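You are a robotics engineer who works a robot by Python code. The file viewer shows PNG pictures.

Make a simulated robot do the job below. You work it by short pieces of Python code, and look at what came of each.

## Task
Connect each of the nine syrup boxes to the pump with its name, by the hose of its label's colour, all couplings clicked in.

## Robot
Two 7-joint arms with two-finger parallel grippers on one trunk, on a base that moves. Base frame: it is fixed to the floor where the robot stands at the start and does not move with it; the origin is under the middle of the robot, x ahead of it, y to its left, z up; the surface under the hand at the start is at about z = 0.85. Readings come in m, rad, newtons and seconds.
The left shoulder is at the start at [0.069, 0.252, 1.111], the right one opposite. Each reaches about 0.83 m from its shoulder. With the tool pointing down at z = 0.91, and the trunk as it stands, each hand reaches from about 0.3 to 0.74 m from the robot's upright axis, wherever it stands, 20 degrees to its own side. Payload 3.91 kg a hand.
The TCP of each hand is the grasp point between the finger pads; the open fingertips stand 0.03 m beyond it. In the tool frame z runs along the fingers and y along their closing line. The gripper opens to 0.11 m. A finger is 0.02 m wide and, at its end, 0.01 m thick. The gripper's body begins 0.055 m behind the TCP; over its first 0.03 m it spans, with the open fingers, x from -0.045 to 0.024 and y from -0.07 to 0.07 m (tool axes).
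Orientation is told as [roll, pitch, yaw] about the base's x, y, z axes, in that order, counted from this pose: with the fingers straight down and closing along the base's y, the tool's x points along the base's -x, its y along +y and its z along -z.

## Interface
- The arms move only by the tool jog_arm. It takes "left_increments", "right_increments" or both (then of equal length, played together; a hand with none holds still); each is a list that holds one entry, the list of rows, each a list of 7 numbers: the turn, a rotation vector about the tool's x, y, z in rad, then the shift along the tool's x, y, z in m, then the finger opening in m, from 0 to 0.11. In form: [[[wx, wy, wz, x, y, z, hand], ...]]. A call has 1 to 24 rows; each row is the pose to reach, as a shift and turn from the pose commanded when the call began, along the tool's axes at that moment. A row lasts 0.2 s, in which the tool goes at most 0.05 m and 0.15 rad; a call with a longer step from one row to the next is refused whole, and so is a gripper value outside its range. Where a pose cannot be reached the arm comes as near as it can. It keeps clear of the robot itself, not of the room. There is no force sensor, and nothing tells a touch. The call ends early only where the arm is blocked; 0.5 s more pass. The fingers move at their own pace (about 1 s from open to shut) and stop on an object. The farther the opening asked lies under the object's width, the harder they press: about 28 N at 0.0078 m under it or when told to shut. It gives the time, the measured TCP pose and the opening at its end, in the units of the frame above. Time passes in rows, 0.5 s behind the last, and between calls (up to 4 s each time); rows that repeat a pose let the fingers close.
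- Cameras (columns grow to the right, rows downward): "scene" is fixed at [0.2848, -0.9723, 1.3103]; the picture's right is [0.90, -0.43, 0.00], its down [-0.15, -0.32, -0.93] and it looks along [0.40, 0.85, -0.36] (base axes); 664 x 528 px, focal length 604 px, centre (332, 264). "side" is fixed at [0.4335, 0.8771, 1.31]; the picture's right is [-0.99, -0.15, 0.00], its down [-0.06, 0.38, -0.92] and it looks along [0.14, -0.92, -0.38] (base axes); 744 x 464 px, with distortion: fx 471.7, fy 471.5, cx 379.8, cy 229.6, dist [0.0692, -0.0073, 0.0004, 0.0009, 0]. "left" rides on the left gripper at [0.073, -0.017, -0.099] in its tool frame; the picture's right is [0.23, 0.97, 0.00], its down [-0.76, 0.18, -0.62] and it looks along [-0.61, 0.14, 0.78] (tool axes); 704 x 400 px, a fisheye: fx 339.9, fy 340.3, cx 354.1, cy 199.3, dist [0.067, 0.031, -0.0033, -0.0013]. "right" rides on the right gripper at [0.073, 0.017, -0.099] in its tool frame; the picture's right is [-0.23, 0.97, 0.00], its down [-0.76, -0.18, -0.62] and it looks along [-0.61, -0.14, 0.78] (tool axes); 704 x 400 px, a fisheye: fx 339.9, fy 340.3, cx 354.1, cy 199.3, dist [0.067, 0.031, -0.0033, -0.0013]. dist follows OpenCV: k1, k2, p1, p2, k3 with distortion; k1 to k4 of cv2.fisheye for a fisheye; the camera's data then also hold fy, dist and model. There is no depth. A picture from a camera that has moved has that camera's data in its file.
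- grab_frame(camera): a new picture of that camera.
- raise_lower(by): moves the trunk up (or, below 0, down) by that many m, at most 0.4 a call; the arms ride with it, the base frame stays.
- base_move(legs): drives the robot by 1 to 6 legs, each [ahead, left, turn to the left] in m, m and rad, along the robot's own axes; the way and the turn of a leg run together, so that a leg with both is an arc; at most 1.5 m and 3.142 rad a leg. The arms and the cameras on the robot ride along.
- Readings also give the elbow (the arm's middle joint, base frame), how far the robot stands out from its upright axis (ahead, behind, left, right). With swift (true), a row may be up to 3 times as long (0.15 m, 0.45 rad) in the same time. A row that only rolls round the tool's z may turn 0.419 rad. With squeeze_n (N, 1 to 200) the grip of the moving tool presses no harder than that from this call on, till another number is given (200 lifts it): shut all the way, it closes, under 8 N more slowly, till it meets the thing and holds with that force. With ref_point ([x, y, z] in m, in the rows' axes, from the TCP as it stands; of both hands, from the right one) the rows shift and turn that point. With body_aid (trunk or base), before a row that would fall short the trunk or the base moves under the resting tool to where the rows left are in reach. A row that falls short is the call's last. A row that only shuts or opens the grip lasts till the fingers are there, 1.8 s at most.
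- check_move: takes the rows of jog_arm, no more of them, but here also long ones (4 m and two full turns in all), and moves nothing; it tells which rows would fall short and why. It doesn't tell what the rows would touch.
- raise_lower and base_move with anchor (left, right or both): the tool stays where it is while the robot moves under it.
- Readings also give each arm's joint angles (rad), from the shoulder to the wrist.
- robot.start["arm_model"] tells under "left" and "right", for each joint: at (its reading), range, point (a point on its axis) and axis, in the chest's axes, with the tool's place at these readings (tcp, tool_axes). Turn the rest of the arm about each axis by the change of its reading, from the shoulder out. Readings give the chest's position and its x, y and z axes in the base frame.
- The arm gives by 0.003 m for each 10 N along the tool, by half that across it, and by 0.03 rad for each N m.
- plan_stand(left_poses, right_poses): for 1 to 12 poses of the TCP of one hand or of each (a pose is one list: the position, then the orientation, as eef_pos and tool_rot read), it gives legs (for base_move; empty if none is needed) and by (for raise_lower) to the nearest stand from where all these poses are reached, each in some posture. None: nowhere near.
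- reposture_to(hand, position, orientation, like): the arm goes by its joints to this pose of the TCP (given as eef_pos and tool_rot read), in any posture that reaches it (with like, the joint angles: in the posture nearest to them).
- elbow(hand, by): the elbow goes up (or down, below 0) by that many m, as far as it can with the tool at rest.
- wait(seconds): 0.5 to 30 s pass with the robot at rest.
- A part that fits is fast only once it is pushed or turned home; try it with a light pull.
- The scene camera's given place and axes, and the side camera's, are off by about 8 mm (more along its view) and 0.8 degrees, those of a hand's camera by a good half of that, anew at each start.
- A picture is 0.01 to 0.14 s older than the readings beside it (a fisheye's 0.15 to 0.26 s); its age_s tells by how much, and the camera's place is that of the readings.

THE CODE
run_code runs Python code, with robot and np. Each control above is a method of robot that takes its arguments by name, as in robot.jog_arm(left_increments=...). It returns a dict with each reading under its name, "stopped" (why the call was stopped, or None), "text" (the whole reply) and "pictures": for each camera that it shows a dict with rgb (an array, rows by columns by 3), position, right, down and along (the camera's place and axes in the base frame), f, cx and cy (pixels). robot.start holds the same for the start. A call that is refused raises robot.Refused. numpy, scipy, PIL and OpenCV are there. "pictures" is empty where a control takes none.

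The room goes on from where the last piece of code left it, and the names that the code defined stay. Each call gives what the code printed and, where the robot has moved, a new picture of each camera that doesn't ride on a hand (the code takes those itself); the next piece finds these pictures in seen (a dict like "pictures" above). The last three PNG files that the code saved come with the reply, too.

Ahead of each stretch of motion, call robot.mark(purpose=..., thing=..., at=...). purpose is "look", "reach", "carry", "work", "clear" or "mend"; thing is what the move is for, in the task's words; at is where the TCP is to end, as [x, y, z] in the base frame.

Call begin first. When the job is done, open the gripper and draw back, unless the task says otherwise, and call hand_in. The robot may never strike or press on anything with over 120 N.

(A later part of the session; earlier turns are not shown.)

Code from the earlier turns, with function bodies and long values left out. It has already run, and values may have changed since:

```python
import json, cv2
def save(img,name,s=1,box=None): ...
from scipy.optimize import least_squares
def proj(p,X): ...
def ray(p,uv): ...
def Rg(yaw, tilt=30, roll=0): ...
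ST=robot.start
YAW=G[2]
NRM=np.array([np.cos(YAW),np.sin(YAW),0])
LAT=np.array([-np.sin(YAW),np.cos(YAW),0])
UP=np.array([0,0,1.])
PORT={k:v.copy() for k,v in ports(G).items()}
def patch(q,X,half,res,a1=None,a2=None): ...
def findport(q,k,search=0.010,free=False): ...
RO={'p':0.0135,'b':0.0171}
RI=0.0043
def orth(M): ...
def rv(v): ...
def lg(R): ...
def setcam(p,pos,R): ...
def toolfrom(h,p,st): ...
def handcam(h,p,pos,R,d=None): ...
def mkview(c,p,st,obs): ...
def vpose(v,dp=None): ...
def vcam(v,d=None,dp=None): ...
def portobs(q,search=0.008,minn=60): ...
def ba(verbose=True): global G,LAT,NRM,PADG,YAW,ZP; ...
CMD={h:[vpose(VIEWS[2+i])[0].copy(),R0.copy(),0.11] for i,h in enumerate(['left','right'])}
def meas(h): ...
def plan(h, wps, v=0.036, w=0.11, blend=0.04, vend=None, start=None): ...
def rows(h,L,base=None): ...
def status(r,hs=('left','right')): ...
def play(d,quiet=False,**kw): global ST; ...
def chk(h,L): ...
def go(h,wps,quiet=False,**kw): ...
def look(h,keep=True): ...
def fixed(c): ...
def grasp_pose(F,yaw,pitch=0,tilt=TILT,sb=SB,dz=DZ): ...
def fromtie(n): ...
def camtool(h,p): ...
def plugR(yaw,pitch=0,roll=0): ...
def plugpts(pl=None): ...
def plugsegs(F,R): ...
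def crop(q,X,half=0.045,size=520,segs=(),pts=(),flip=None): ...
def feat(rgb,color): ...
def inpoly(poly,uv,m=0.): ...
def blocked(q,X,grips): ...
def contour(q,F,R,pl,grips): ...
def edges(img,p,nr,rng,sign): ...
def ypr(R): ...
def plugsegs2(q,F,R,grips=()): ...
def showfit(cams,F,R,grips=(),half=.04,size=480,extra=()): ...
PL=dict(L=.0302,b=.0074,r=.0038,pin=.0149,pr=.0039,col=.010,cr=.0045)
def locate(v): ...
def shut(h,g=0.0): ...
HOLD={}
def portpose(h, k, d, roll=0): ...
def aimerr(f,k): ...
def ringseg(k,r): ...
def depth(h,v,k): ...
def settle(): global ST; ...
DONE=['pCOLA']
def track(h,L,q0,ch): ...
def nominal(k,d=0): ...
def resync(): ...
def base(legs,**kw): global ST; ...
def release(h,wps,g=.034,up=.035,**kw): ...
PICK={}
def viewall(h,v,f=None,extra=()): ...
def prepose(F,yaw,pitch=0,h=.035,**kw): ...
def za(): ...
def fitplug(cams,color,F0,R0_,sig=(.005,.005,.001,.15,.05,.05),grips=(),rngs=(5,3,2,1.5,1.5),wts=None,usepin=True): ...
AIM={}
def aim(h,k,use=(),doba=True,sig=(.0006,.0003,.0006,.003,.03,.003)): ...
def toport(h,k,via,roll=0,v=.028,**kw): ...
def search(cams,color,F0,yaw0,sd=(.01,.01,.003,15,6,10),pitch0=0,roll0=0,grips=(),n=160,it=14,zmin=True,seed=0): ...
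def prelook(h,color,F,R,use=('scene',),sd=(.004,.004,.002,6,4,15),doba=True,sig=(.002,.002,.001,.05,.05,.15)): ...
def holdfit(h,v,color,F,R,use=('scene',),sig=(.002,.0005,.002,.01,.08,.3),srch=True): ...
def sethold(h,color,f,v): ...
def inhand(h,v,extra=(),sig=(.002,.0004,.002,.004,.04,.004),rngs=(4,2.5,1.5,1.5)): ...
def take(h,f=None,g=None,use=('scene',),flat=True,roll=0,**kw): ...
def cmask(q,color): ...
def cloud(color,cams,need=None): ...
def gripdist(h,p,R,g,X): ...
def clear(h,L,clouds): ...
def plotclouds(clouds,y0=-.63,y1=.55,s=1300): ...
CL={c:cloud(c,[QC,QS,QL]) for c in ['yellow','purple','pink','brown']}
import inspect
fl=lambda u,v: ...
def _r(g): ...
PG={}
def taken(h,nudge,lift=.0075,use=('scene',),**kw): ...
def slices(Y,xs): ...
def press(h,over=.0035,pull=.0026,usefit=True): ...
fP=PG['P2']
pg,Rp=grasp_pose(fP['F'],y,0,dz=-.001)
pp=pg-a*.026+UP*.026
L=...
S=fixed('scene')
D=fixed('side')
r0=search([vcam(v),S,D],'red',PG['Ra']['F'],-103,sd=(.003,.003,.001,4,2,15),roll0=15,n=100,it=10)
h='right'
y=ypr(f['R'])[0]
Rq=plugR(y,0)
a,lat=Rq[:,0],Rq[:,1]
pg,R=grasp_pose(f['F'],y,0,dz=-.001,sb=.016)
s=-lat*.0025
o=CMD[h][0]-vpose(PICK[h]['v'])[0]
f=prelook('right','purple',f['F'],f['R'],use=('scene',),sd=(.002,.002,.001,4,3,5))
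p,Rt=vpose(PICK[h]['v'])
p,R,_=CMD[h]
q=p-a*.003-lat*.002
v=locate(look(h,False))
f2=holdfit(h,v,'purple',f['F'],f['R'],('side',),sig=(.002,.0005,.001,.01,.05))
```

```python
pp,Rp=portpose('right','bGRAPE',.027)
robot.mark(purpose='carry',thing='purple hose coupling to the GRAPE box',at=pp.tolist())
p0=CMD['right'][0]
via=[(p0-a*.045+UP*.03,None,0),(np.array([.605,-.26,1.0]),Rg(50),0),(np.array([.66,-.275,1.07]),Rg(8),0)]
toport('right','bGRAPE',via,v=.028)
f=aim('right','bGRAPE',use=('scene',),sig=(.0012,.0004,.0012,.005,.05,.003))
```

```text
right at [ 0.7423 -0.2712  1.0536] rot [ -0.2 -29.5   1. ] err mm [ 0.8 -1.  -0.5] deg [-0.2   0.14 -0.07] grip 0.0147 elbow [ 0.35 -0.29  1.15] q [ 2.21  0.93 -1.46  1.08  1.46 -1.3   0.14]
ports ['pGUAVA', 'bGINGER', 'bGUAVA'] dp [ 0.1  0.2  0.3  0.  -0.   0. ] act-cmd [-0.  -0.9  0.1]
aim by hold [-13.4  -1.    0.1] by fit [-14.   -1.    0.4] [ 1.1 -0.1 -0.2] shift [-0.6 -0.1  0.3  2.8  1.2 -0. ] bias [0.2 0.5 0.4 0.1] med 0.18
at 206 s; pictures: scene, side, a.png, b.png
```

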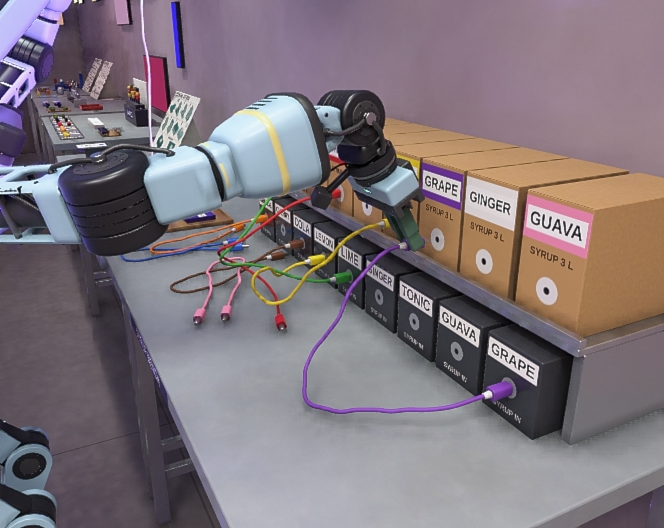

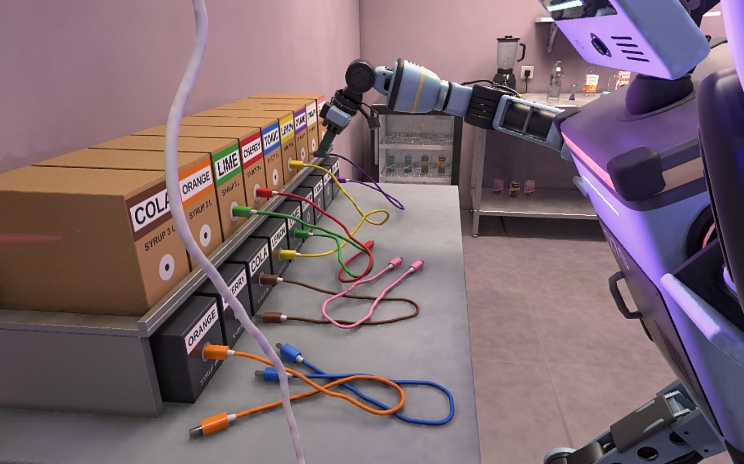

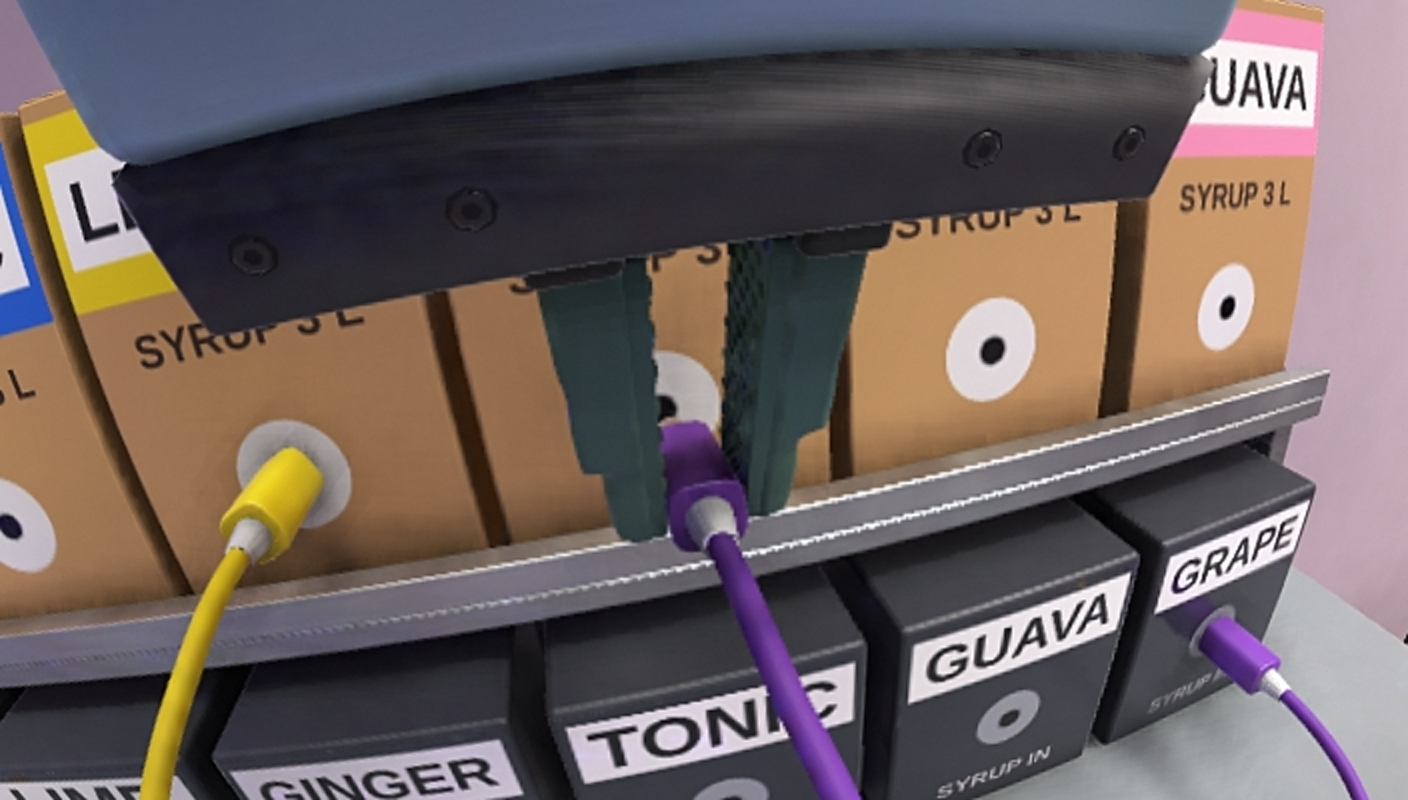

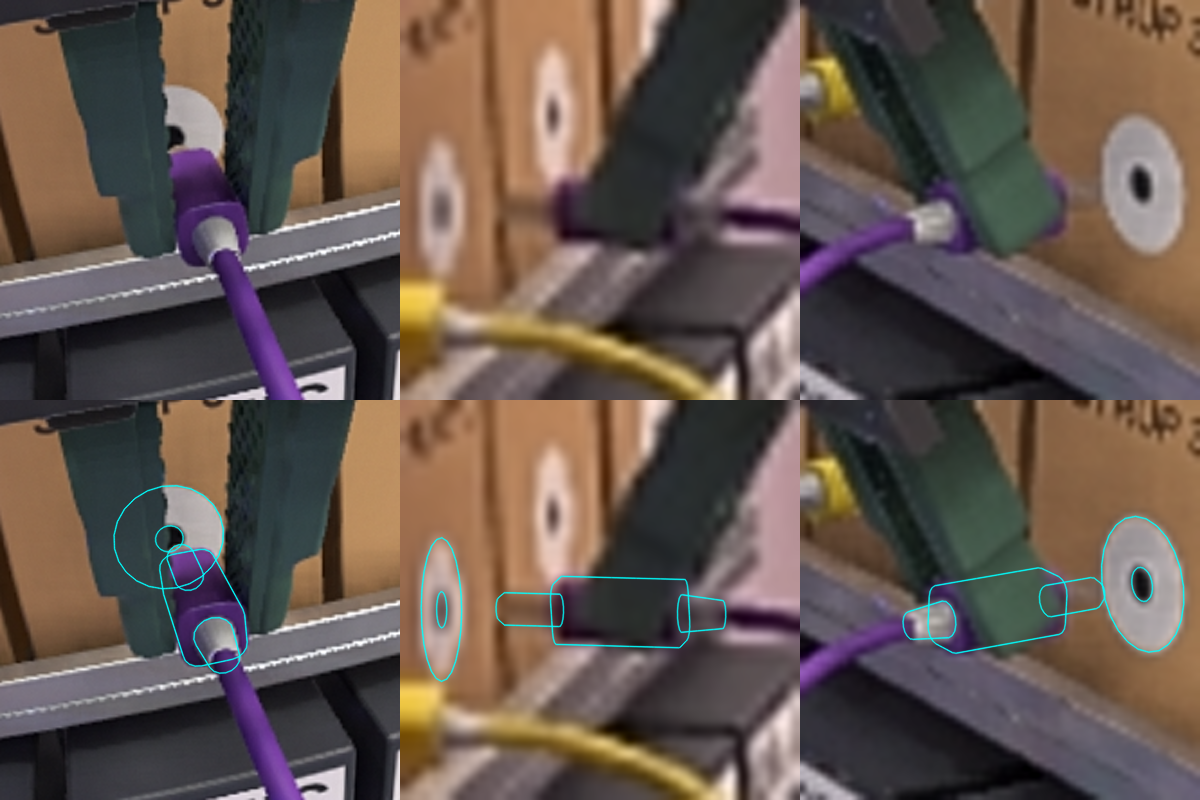

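```python
ok=press('right')
S=fixed('scene'); D=fixed('side')
f0=search([S,D],'red',[.594,-.128,za()+.002],-103,sd=(.005,.005,.001,6,2,15),roll0=15,n=120,it=12)
f=fitplug([S,D],'red',f0['F'],f0['R'],sig=(.002,.002,.001,.05,.03,.3),rngs=(3,2,1.5,1.5)); PG['Ra']=f; print(f0['F'],ypr(f0['R']),f['F'],ypr(f['R']))
save(showfit([S,D],f['F'],f['R'],size=450,half=.05),'a.png')
for c in ['yellow','green','red']: CL[c]=cloud(c,[S,D])
slices(CL['yellow'],np.arange(.56,.70,.015))
```

```text
hold [-14.9  -0.2  35.2] tilt 29.5 roll 0
pressed: reading from seat [0.5 0.5 1.5]
pulled by 2.6: reading [1.2 0.3 0.4] face by ports [0.2 0.1 0.1] ['bGINGER', 'bGUAVA'] slip [-0.1 -0.   0.1  0.6  2.1 -0. ] grip 0.0147
[ 0.6035 -0.1132  0.8605] [-104.1    1.6   14.6] [ 0.6031 -0.1155  0.86  ] [-104.8    2.3   17. ]
0.560 [[0.016, 0.966], [-0.066, 0.958], [-0.102, 0.946]]
0.575 [[-0.161, 0.925], [-0.089, 0.953], [-0.064, 0.962], [-0.063, 0.932], [-0.117, 0.912], [-0.094, 0.918]]
0.590 [[0.023, 0.979], [-0.081, 0.953], [-0.053, 0.937], [-0.026, 0.946], [-0.161, 0.925], [-0.123, 0.907], [0.114, 0.898]]
0.605 [[0.068, 0.964], [-0.07, 0.945], [-0.154, 0.926], [-0.127, 0.91]]
0.620 [[0.019, 1.015], [-0.126, 0.918], [-0.093, 0.947], [-0.041, 0.928]]
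0.635 [[0.003, 0.91], [-0.089, 0.901], [-0.133, 0.941], [-0.104, 0.96]]
0.650 [[-0.135, 0.957], [-0.116, 0.967], [-0.054, 0.884], [-0.07, 0.89], [-0.001, 0.903], [0.014, 0.898]]
0.665 [[0.171, 0.961], [-0.137, 0.975], [-0.029, 0.879], [0.024, 0.898]]
0.680 [[-0.151, 0.984], [-0.01, 0.878], [0.036, 0.897], [0.19, 0.966]]
0.695 [[-0.159, 1.008], [0.006, 0.881], [0.045, 0.899]]
at 210 s; pictures: scene, side, b.png, a.png
```

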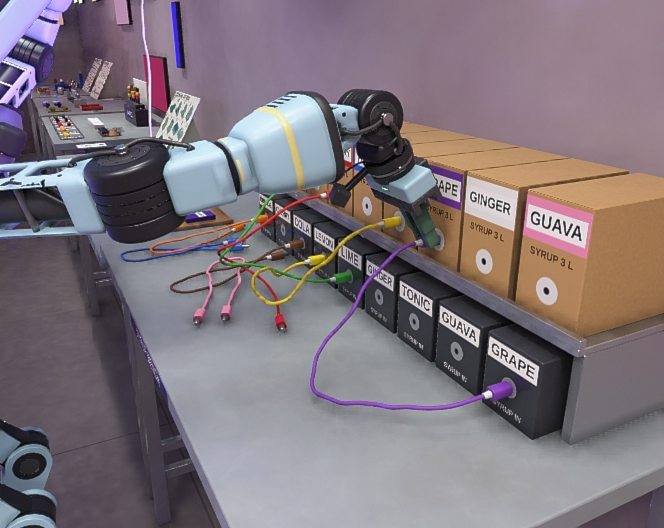

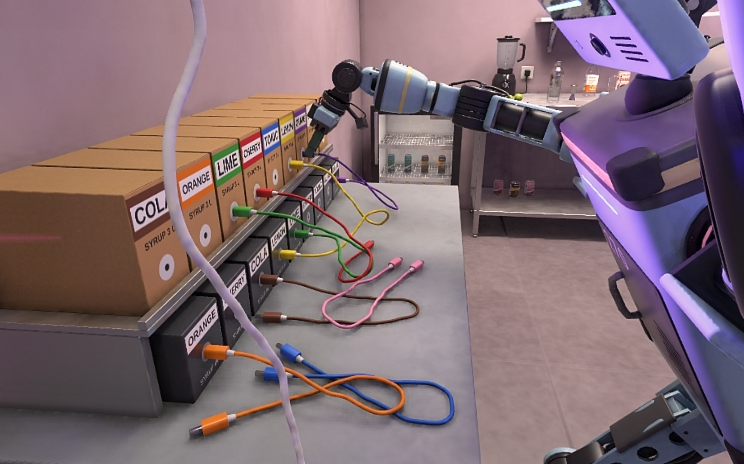

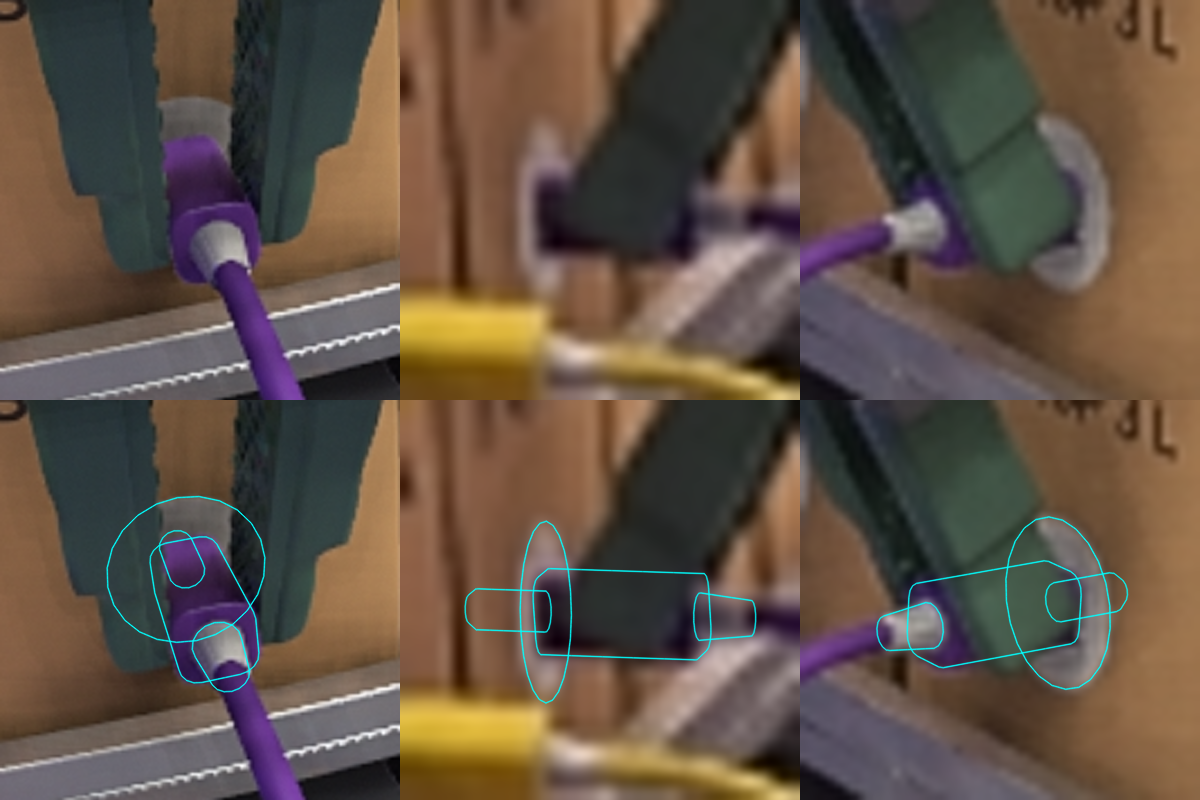

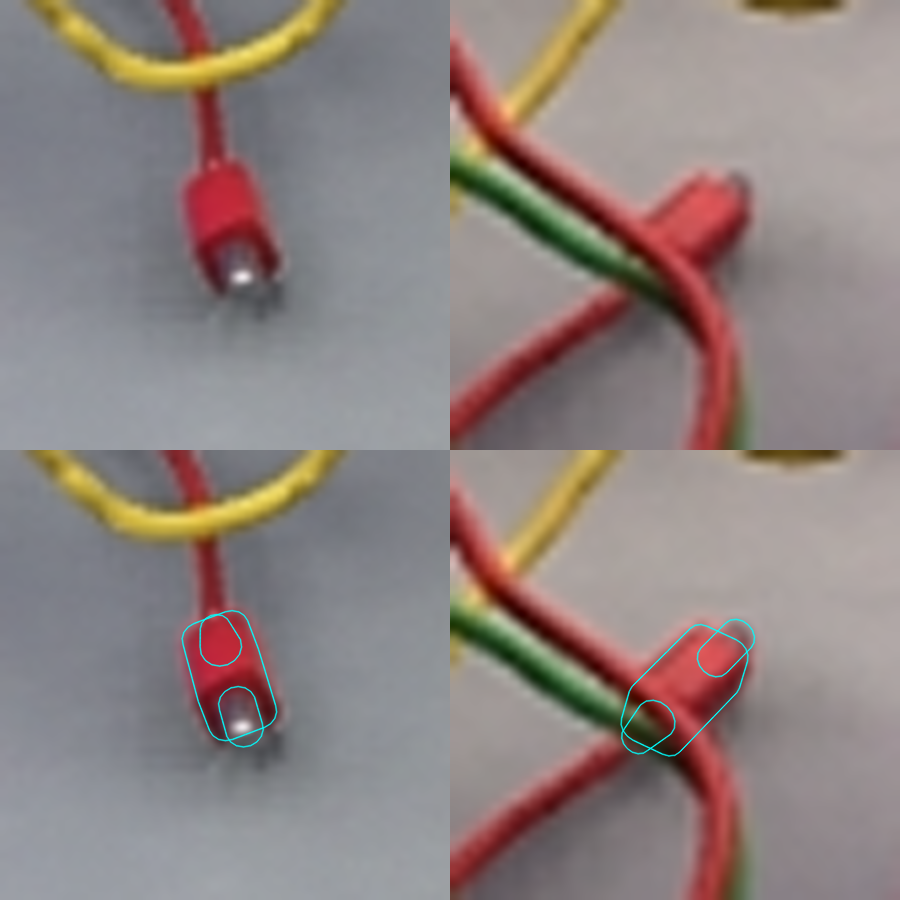

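```python
DONE.append('bGRAPE')
fR=PG['Ra']; pp,Rp=prepose(fR['F'],-104.8,0,dz=-.001,h=.024)
robot.mark(purpose='reach',thing='other red hose coupling',at=pp.tolist())
L=release('right',[(np.array([.66,-.26,1.11]),Rg(-15),.03),(np.array([.53,-.16,1.06]),Rg(-70),.03),(np.array([.505,-.075,.97]),Rg(-100),.03),(np.array([.53,-.068,.912]),Rp,.03),(pp,Rp,.03)],g=.03,v=.032)
for i,r in enumerate(L):
    d={c:{k:round(x.min()*1e3) for k,x in gripdist('right',*r,CL[c][CL[c][:,2]>.872]).items()} for c in ['yellow','red','green']}
    if i>9: print(i,r[0].round(3),{c:list(x.values()) for c,x in d.items()})
print(chk('right',L[-12:])[:80])
```

```text
10 [ 0.584 -0.201  1.081] {'yellow': [98, 145, 189, 166], 'red': [197, 217, 259, 229], 'green': [203, 230, 277, 247]}
11 [ 0.569 -0.19   1.075] {'yellow': [104, 146, 191, 160], 'red': [189, 211, 251, 218], 'green': [200, 223, 270, 236]}
12 [ 0.555 -0.18   1.07 ] {'yellow': [106, 146, 184, 155], 'red': [182, 205, 243, 206], 'green': [197, 218, 263, 226]}
13 [ 0.542 -0.168  1.064] {'yellow': [103, 141, 177, 146], 'red': [176, 200, 235, 195], 'green': [194, 212, 256, 214]}
14 [ 0.531 -0.155  1.054] {'yellow': [89, 129, 165, 132], 'red': [165, 189, 222, 177], 'green': [186, 201, 243, 197]}
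15 [ 0.524 -0.14   1.039] {'yellow': [71, 113, 149, 114], 'red': [150, 174, 203, 155], 'green': [174, 184, 224, 174]}
16 [ 0.519 -0.123  1.021] {'yellow': [50, 94, 130, 94], 'red': [133, 155, 182, 130], 'green': [160, 165, 202, 148]}
17 [ 0.514 -0.106  1.003] {'yellow': [34, 77, 110, 75], 'red': [118, 135, 161, 106], 'green': [149, 146, 180, 123]}
18 [ 0.51  -0.089  0.984] {'yellow': [26, 60, 92, 56], 'red': [106, 113, 137, 82], 'green': [137, 126, 157, 98]}
19 [ 0.512 -0.076  0.959] {'yellow': [17, 40, 65, 32], 'red': [87, 87, 108, 52], 'green': [120, 100, 128, 68]}
20 [ 0.523 -0.071  0.931] {'yellow': [5, 18, 35, 8], 'red': [64, 63, 81, 24], 'green': [98, 72, 98, 39]}
21 [ 0.547 -0.071  0.914] {'yellow': [0, 6, 9, 0], 'red': [35, 47, 59, 0], 'green': [73, 47, 73, 19]}
22 [ 0.577 -0.074  0.91 ] {'yellow': [0, 0, 0, 0], 'red': [8, 41, 46, 0], 'green': [53, 35, 62, 23]}
23 [ 0.601 -0.076  0.909] {'yellow': [0, 1, 0, 0], 'red': [8, 38, 38, 1], 'green': [36, 33, 59, 37]}
24 [ 0.613 -0.078  0.909] {'yellow': [0, 1, 0, 6], 'red': [14, 36, 34, 6], 'green': [30, 32, 58, 43]}
every row is in reach
at 210 s; pictures: scene, side
```

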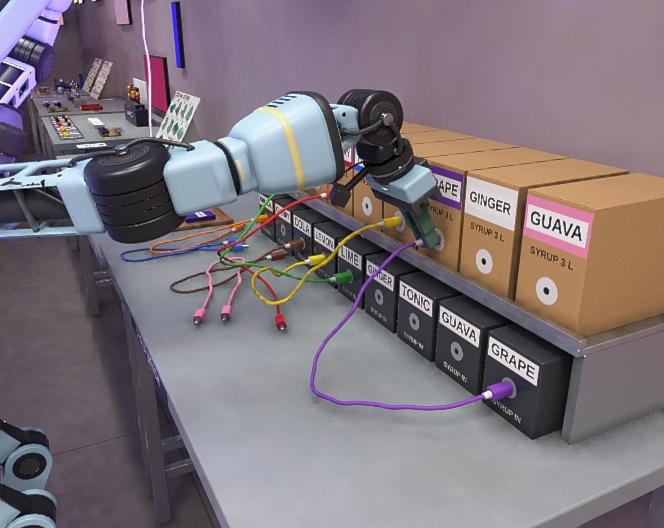

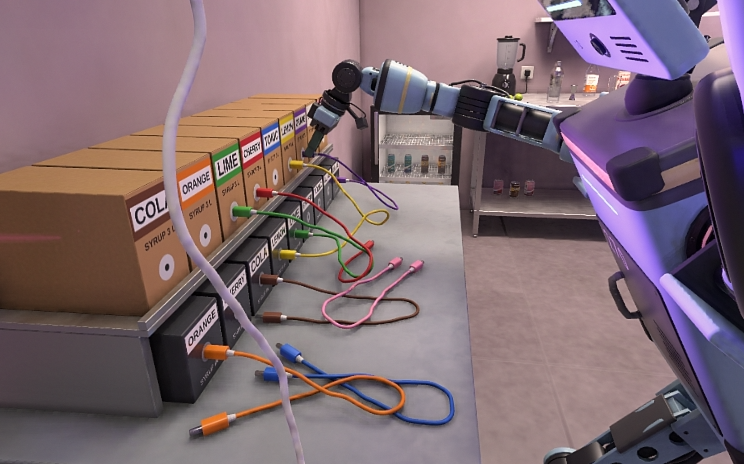

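```python
play({'right':L})
f=prelook('right','red',fR['F'],fR['R'],use=('scene',),sd=(.004,.004,.001,4,3,10))
```

```text
right at [ 0.6127 -0.078   0.9083] rot [   0.   -30.3 -104.7] err mm [-0.4 -0.3 -0.7] deg [-0.3   0.08  0.06] grip 0.0297 elbow [ 0.42 -0.19  1.17] q [ 2.31  0.53 -2.06  1.47  1.59 -1.71  2.7 ]
ports ['pGINGER'] dp [ 0.  -0.   0.1 -0.  -0.  -0. ] act-cmd [ 0.1 -0.6  0.4]
search [ 0.6019 -0.116   0.8608] [-104.8    1.8   15.7] 0.22
plug [ 0.6019 -0.1147  0.8597] [-105.7   -0.3   25.6] sd [ 0.7  0.2  0.4  7.3 10.4 46.9] med 0.17 za 0.8579
at 216 s; pictures: scene, side, a.png, b.png
```

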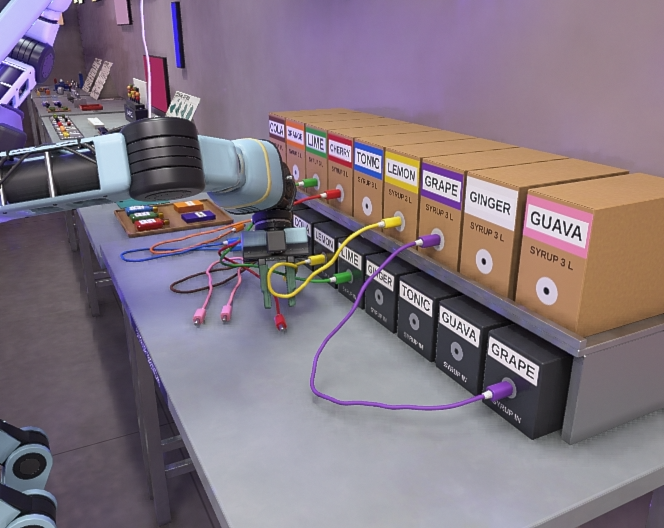

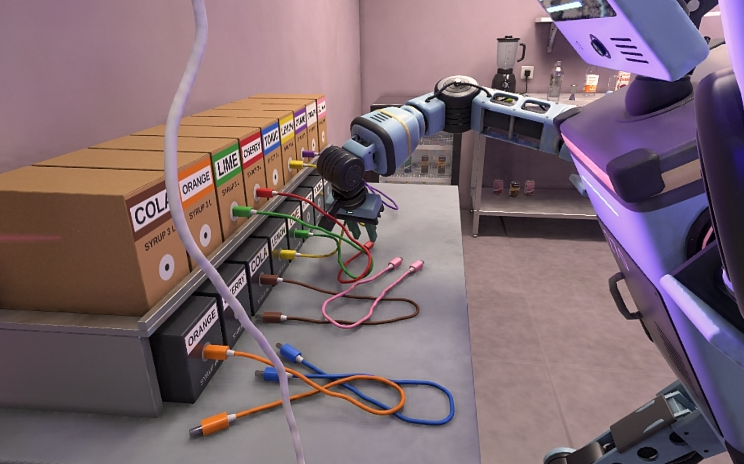

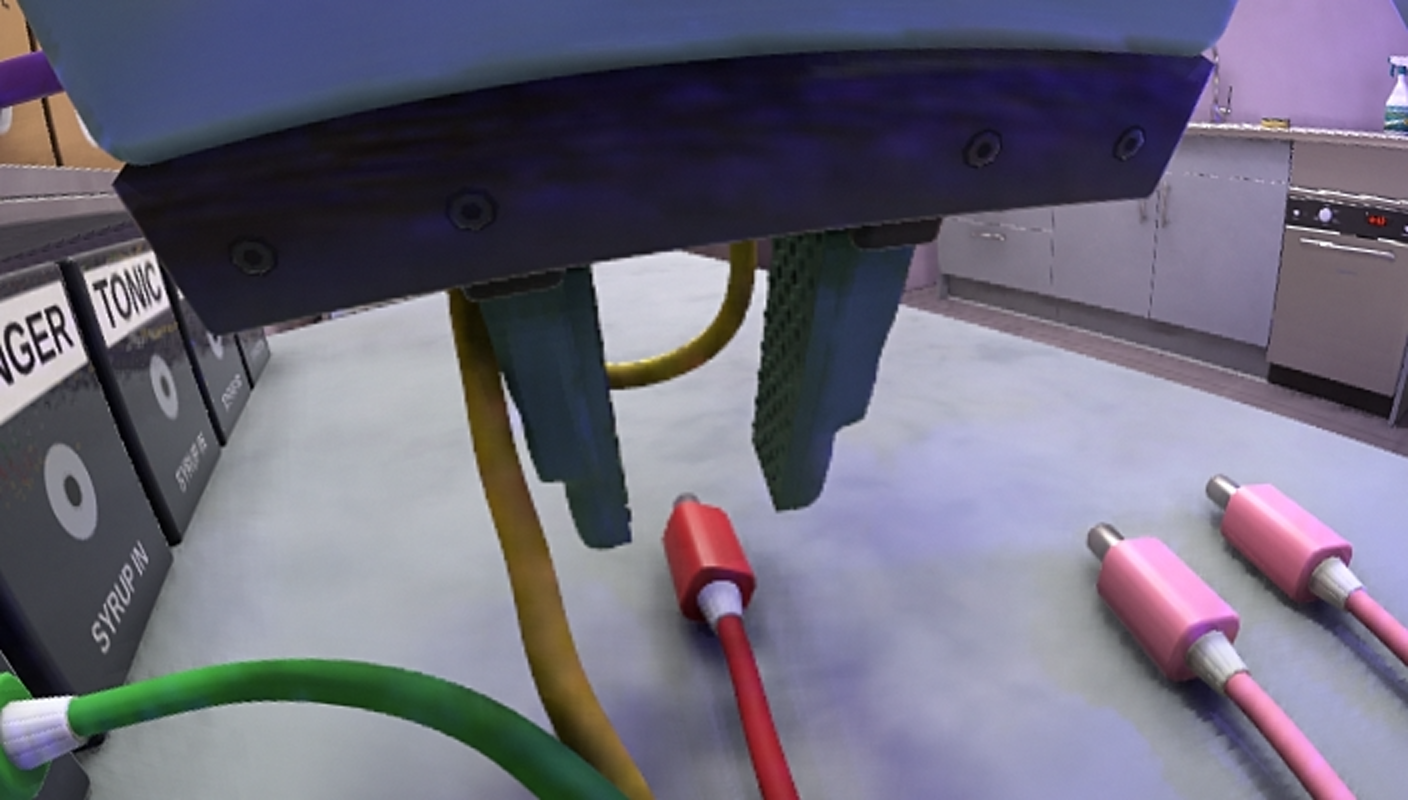

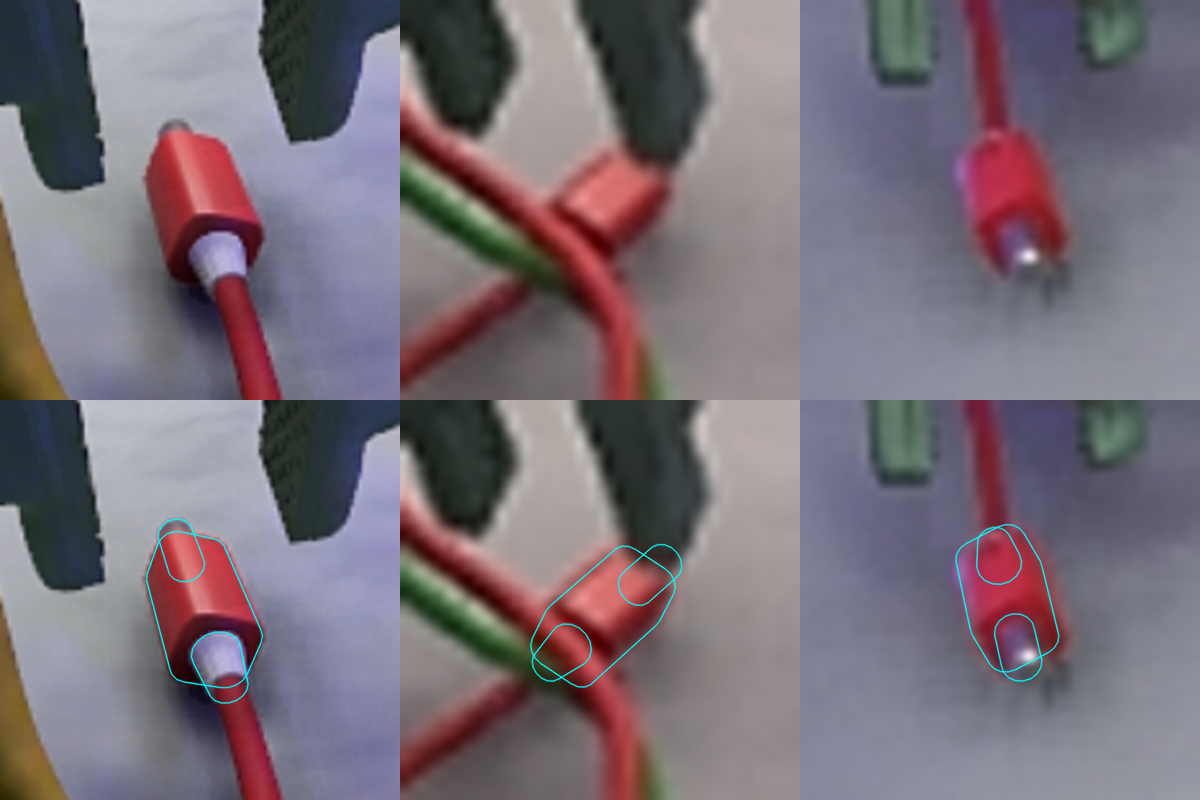

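```python
pg,_=grasp_pose(f['F'],ypr(f['R'])[0],0,dz=-.002)
robot.mark(purpose='reach',thing='other red hose coupling',at=pg.tolist())
v=take('right',flat=False,dz=-.002,sb=.0145)
```

```text
right at [ 0.6098 -0.0851  0.8837] rot [   0.2  -30.1 -105.7] err mm [0.  0.6 0.4] deg [-0.17 -0.11  0.13] grip 0.0168 elbow [ 0.42 -0.19  1.16] q [ 2.27  0.54 -2.09  1.47  1.57 -1.66  2.72]
tcp-aim [-0.1  0.3 -0.2] []
plug [ 0.6018 -0.1142  0.8592] [-105.5   -0.3   26.6] shift [ -0.5  -0.3  -0.5  -0.4  -0.8 111.4] med 0.18
hold [-13.1  -0.2  35.7] tilt 30.4 roll 26
at 218 s; pictures: scene, side, a.png, b.png
```

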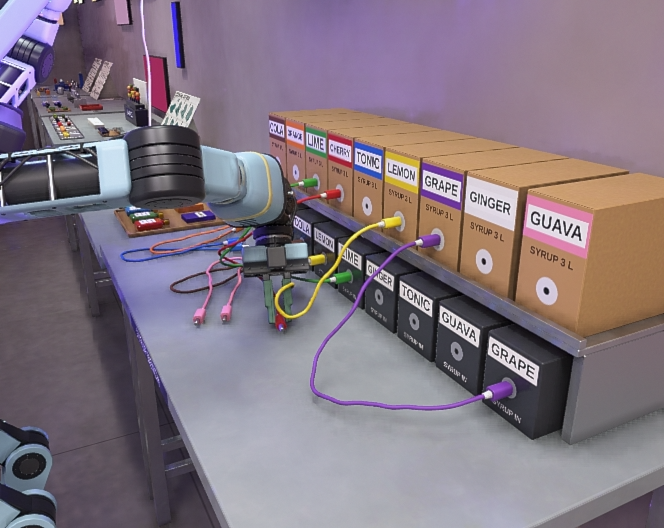

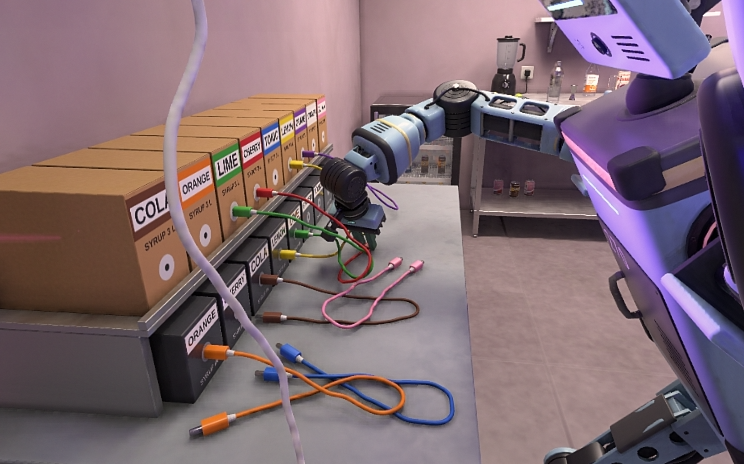

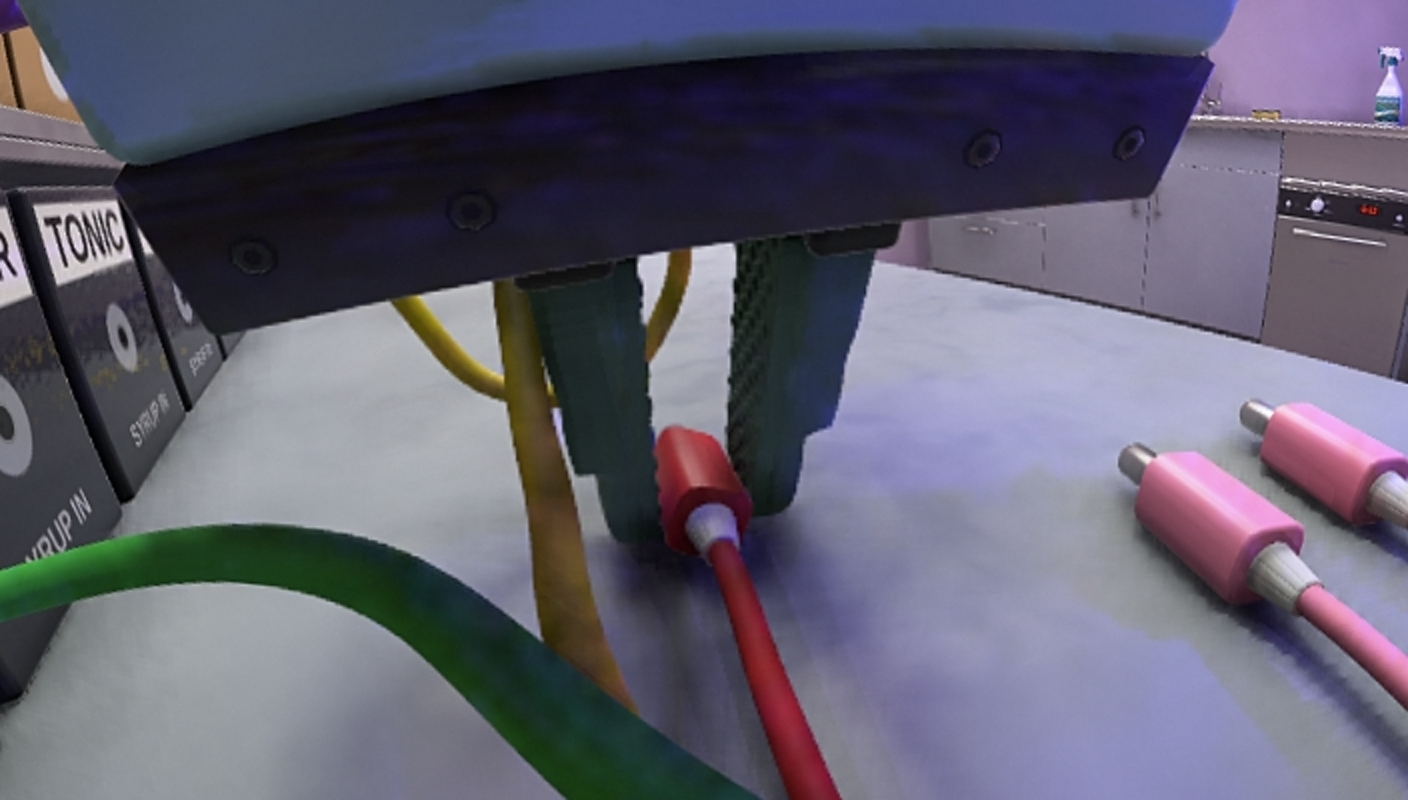

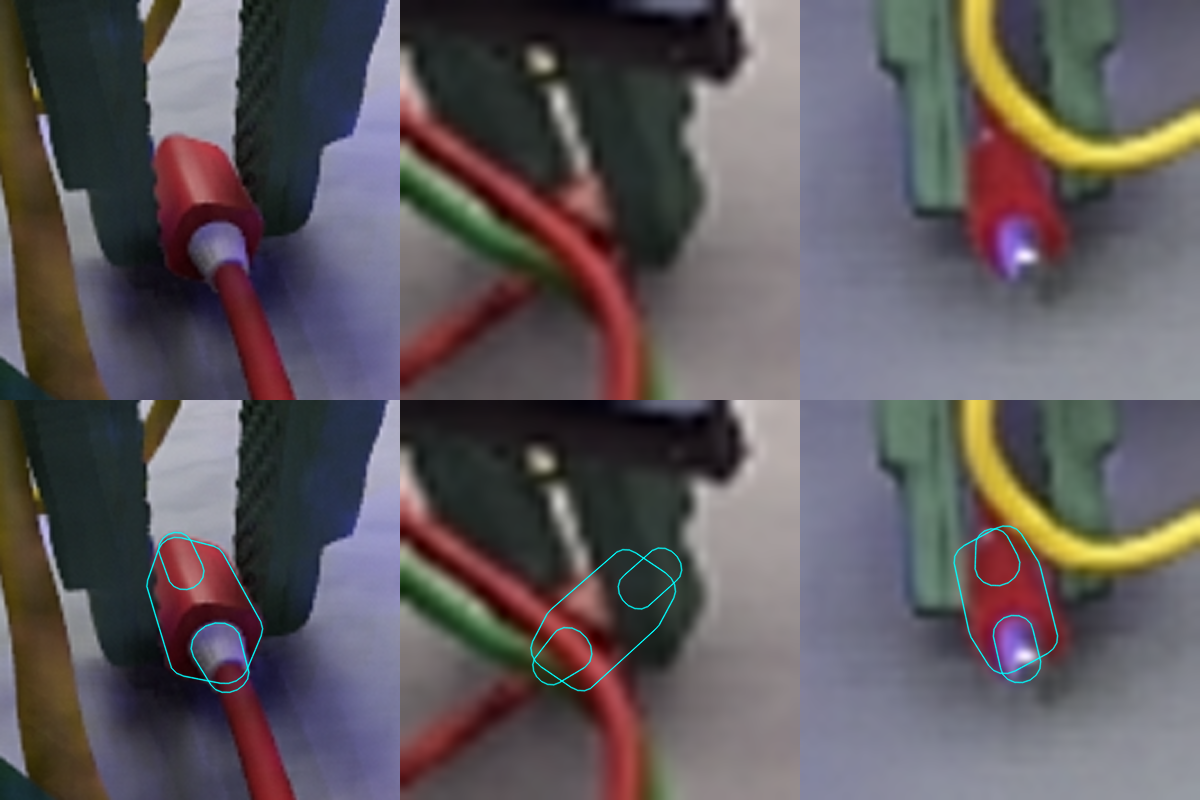

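```python
pp,Rp=portpose('right','pCHERRY',.027)
robot.mark(purpose='carry',thing='red hose coupling to the CHERRY pump',at=pp.tolist())
p0=CMD['right'][0]
via=[(p0+[-.025,0,.022],None,0),(np.array([.525,-.08,.93]),Rg(-102),0),(np.array([.495,-.045,1.01]),Rg(-88),0),(np.array([.52,.08,1.09]),Rg(-50),0),(np.array([.61,.23,1.07]),Rg(-8),0),(pp+[-.035,.003,.06],Rp,0)]
toport('right','pCHERRY',via,v=.028)
f=aim('right','pCHERRY',use=('side',),sig=(.0012,.0004,.0012,.005,.05,.003))
```

```text
right at [0.7002 0.2589 0.9246] rot [ -0.6 -30.4   1.2] err mm [ 0.6 -1.1  0. ] deg [-0.49  0.   -0.02] grip 0.0167 elbow [ 0.46 -0.01  1.15] q [ 2.21 -0.01 -1.86  1.19  1.28 -1.18  1.31]
ports [] dp [0. 0. 0. 0. 0. 0.] act-cmd [ 0.4 -1.4 -0. ]
aim by hold [-12.9  -1.6  -0. ] by fit [-13.3  -1.9   0.3] [ 0.5  0.5 24.5] shift [ -0.3  -0.1   0.3  -2.4  11.  -26.8] bias [0.6 0.7 0.3 0.1] med 0.16
at 227 s; pictures: scene, side, a.png, b.png
```

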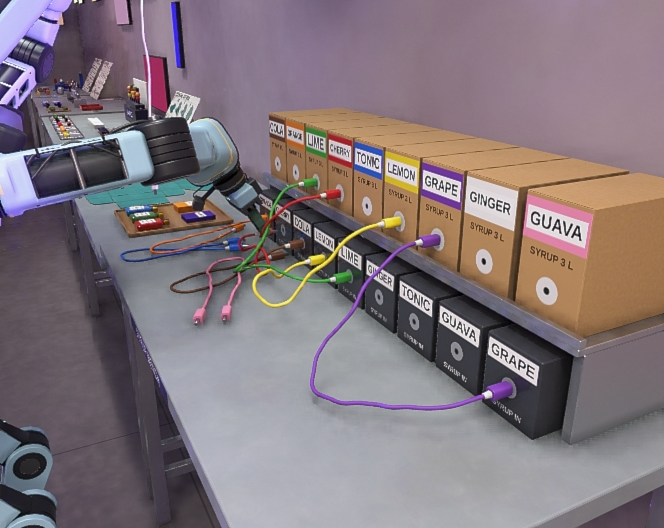

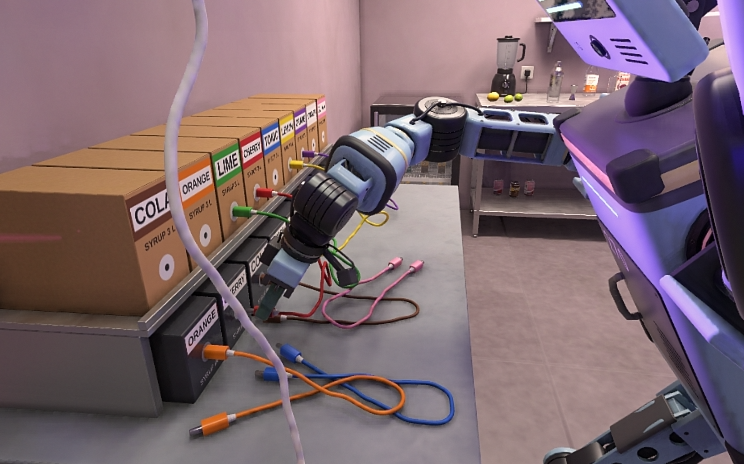

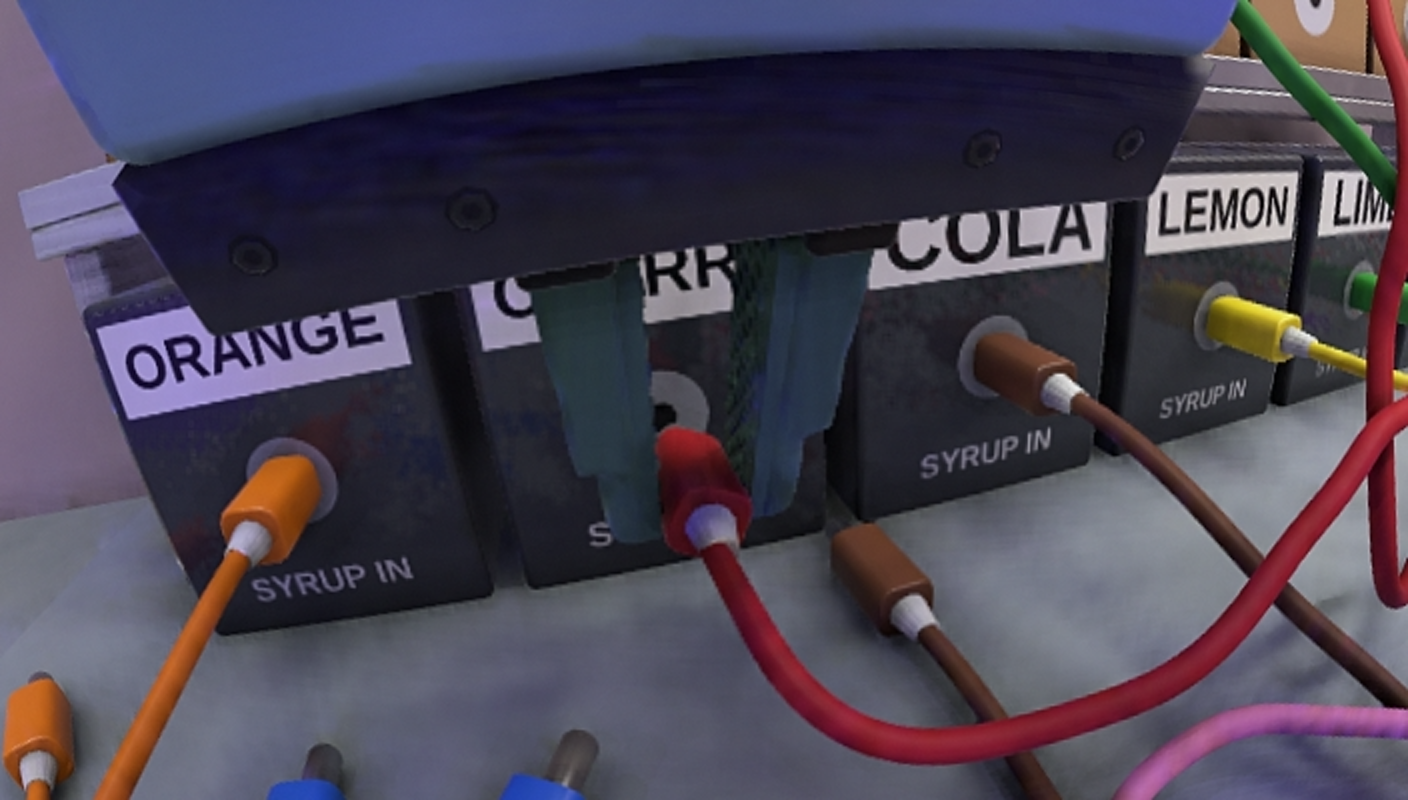

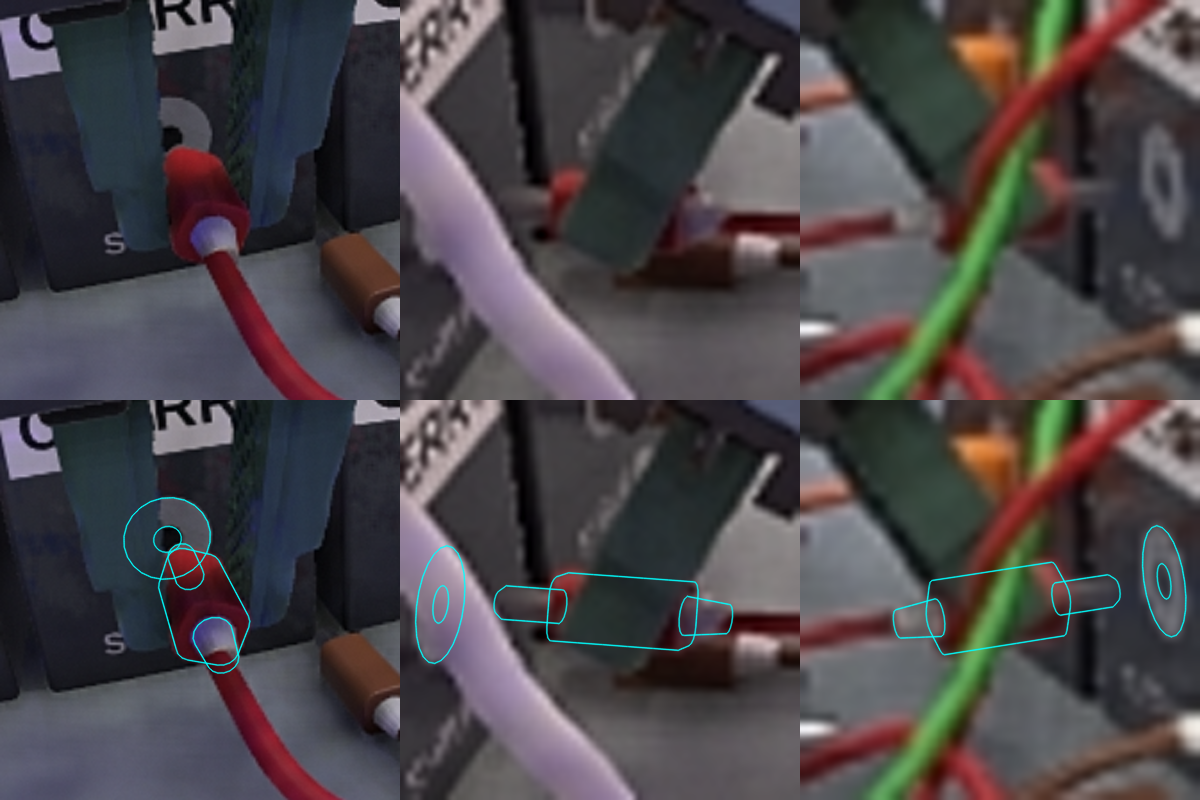

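```python
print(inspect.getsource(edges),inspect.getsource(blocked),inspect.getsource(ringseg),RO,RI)
def ringloc(h,v,held=True,show=False):
    q=vcam(v); l=feat(q['rgb'],'red')[1]; p,R=vpose(v); gr=[(p,R,ST[h+'_grip_width'])]; M=plugpts(); Hh,Ww=l.shape
    occ=np.zeros((Hh,Ww),np.uint8); poses=[(PORT[k],plugR(np.degrees(YAW),0,r)) for k in DONE for r in (0,45)]
    if held: poses+=[(p+R@HOLD[h]['F'],R@HOLD[h]['R']@rv([r,0,0])) for r in (0,HOLD[h].get('roll',0))]
    for F,Rq in poses:
        if (F-q['position'])@q['along']<.02: continue
        for kk in ('body','col')+(('pin',) if held and not any(F is PORT[k] for k in DONE) else ()):
            cv2.fillConvexPoly(occ,cv2.convexHull(proj(q,F+np.vstack(M[kk])@Rq.T).round().astype(np.int32)),1)
    occ=cv2.dilate(occ,np.ones((5,5),np.uint8)); th=np.arange(48)*2*np.pi/48; T=[]
    for k,X in PORT.items():
        if np.linalg.norm(X-q['position'])>.30 or (X-q['position'])@q['along']<.03: continue
        d=np.outer(np.cos(th),LAT)+np.outer(np.sin(th),UP); W=X+d*RO[k[0]]; uv=proj(q,W); tg=np.roll(uv,-1,0)-np.roll(uv,1,0); nr=np.c_[tg[:,1],-tg[:,0]]; nr/=np.linalg.norm(nr,axis=1)[:,None]
        nr*=np.sign(((uv-uv.mean(0))*nr).sum(1))[:,None]
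        ok=(uv[:,0]>5)&(uv[:,1]>5)&(uv[:,0]<Ww-6)&(uv[:,1]<Hh-6)
        for s in (-2.5,0,2.5):
            u=uv+nr*s; ok&=~blocked(q,q['position']+ray(q,u)*np.linalg.norm(X-q['position']),gr)
        ok[ok]&=occ[uv[ok,1].round().astype(int),uv[ok,0].round().astype(int)]==0
        if ok.sum()<5: continue
        off,st=edges(l,uv[ok],nr[ok],3,1); g=st>.06
        if g.sum()>=5: T.append((k,W[ok][g],uv[ok][g]+nr[ok][g]*off[g,None],nr[ok][g]))
    if not T: print('no rings'); return v
    ks=list(v['obs'])
    def r(d):
        c=vcam(v,None,d[:6]*1e-3); e=[(((proj(c,W)-E)*n).sum(1)+d[6])/.8 for k,W,E,n in T]
        if ks: e.append(((proj(c,np.array([PORT[k] for k in ks]))-np.array([v['obs'][k] for k in ks]))/.4).ravel())
        return np.concatenate(e+[d/np.array([.7]*3+[1.]*3+[.3])])
    s=least_squares(r,np.r_[v['dp']*1e3,0],loss='soft_l1',f_scale=1.); p0,R0=vpose(v); v['dp']=s.x[:6]*1e-3; p1,R1=vpose(v)
    print('rings',[(k,len(W)) for k,W,E,n in T],'tip moved',((p1+R1[:,2]*.035-p0-R0[:,2]*.035)*1e3).round(2),'bias %.2f'%s.x[6],'med %.2f'%np.median(np.abs(s.fun[:-7])*.8))
    return v
v=AIM['right']['v']; ringloc('right',v); f=inhand('right',v,[fixed('side')],sig=(.0012,.0004,.0012,.005,.05,.003)); print(aimerr(f,'pCHERRY').round(1)); AIM['right']['f']=f
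q=vcam(v); save(np.hstack([crop(q,PORT[k],.025,450,segs=[ringseg(k,RI),ringseg(k,RO['p'])]) for k in ['pORANGE','pCHERRY','pCOLA']]),'a.png')
```

```text
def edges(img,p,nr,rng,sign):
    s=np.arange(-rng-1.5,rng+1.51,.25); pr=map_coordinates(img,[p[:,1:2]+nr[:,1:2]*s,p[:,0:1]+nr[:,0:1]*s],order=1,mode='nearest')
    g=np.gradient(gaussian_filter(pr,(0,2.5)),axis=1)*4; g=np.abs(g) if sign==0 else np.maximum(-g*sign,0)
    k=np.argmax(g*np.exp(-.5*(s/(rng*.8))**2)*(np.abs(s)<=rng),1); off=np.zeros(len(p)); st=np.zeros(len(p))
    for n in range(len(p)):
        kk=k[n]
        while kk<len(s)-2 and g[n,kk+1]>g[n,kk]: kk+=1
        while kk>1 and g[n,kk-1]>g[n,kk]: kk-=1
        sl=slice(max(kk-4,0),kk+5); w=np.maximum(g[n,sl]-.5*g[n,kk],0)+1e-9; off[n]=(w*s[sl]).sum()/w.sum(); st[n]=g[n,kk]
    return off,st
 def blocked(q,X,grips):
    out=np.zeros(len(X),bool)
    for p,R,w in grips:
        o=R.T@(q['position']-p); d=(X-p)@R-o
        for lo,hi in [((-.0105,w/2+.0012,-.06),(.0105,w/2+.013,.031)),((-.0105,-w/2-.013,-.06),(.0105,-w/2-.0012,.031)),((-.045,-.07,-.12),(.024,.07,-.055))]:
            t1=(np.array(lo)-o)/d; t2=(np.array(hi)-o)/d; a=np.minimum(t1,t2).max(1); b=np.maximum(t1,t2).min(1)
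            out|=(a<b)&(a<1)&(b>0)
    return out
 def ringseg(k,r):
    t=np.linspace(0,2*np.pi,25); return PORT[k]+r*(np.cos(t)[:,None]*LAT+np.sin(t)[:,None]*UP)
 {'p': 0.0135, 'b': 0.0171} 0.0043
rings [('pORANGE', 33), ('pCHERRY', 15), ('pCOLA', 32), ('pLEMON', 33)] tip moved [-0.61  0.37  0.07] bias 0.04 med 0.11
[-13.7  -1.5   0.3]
at 231 s; pictures: a.png
```

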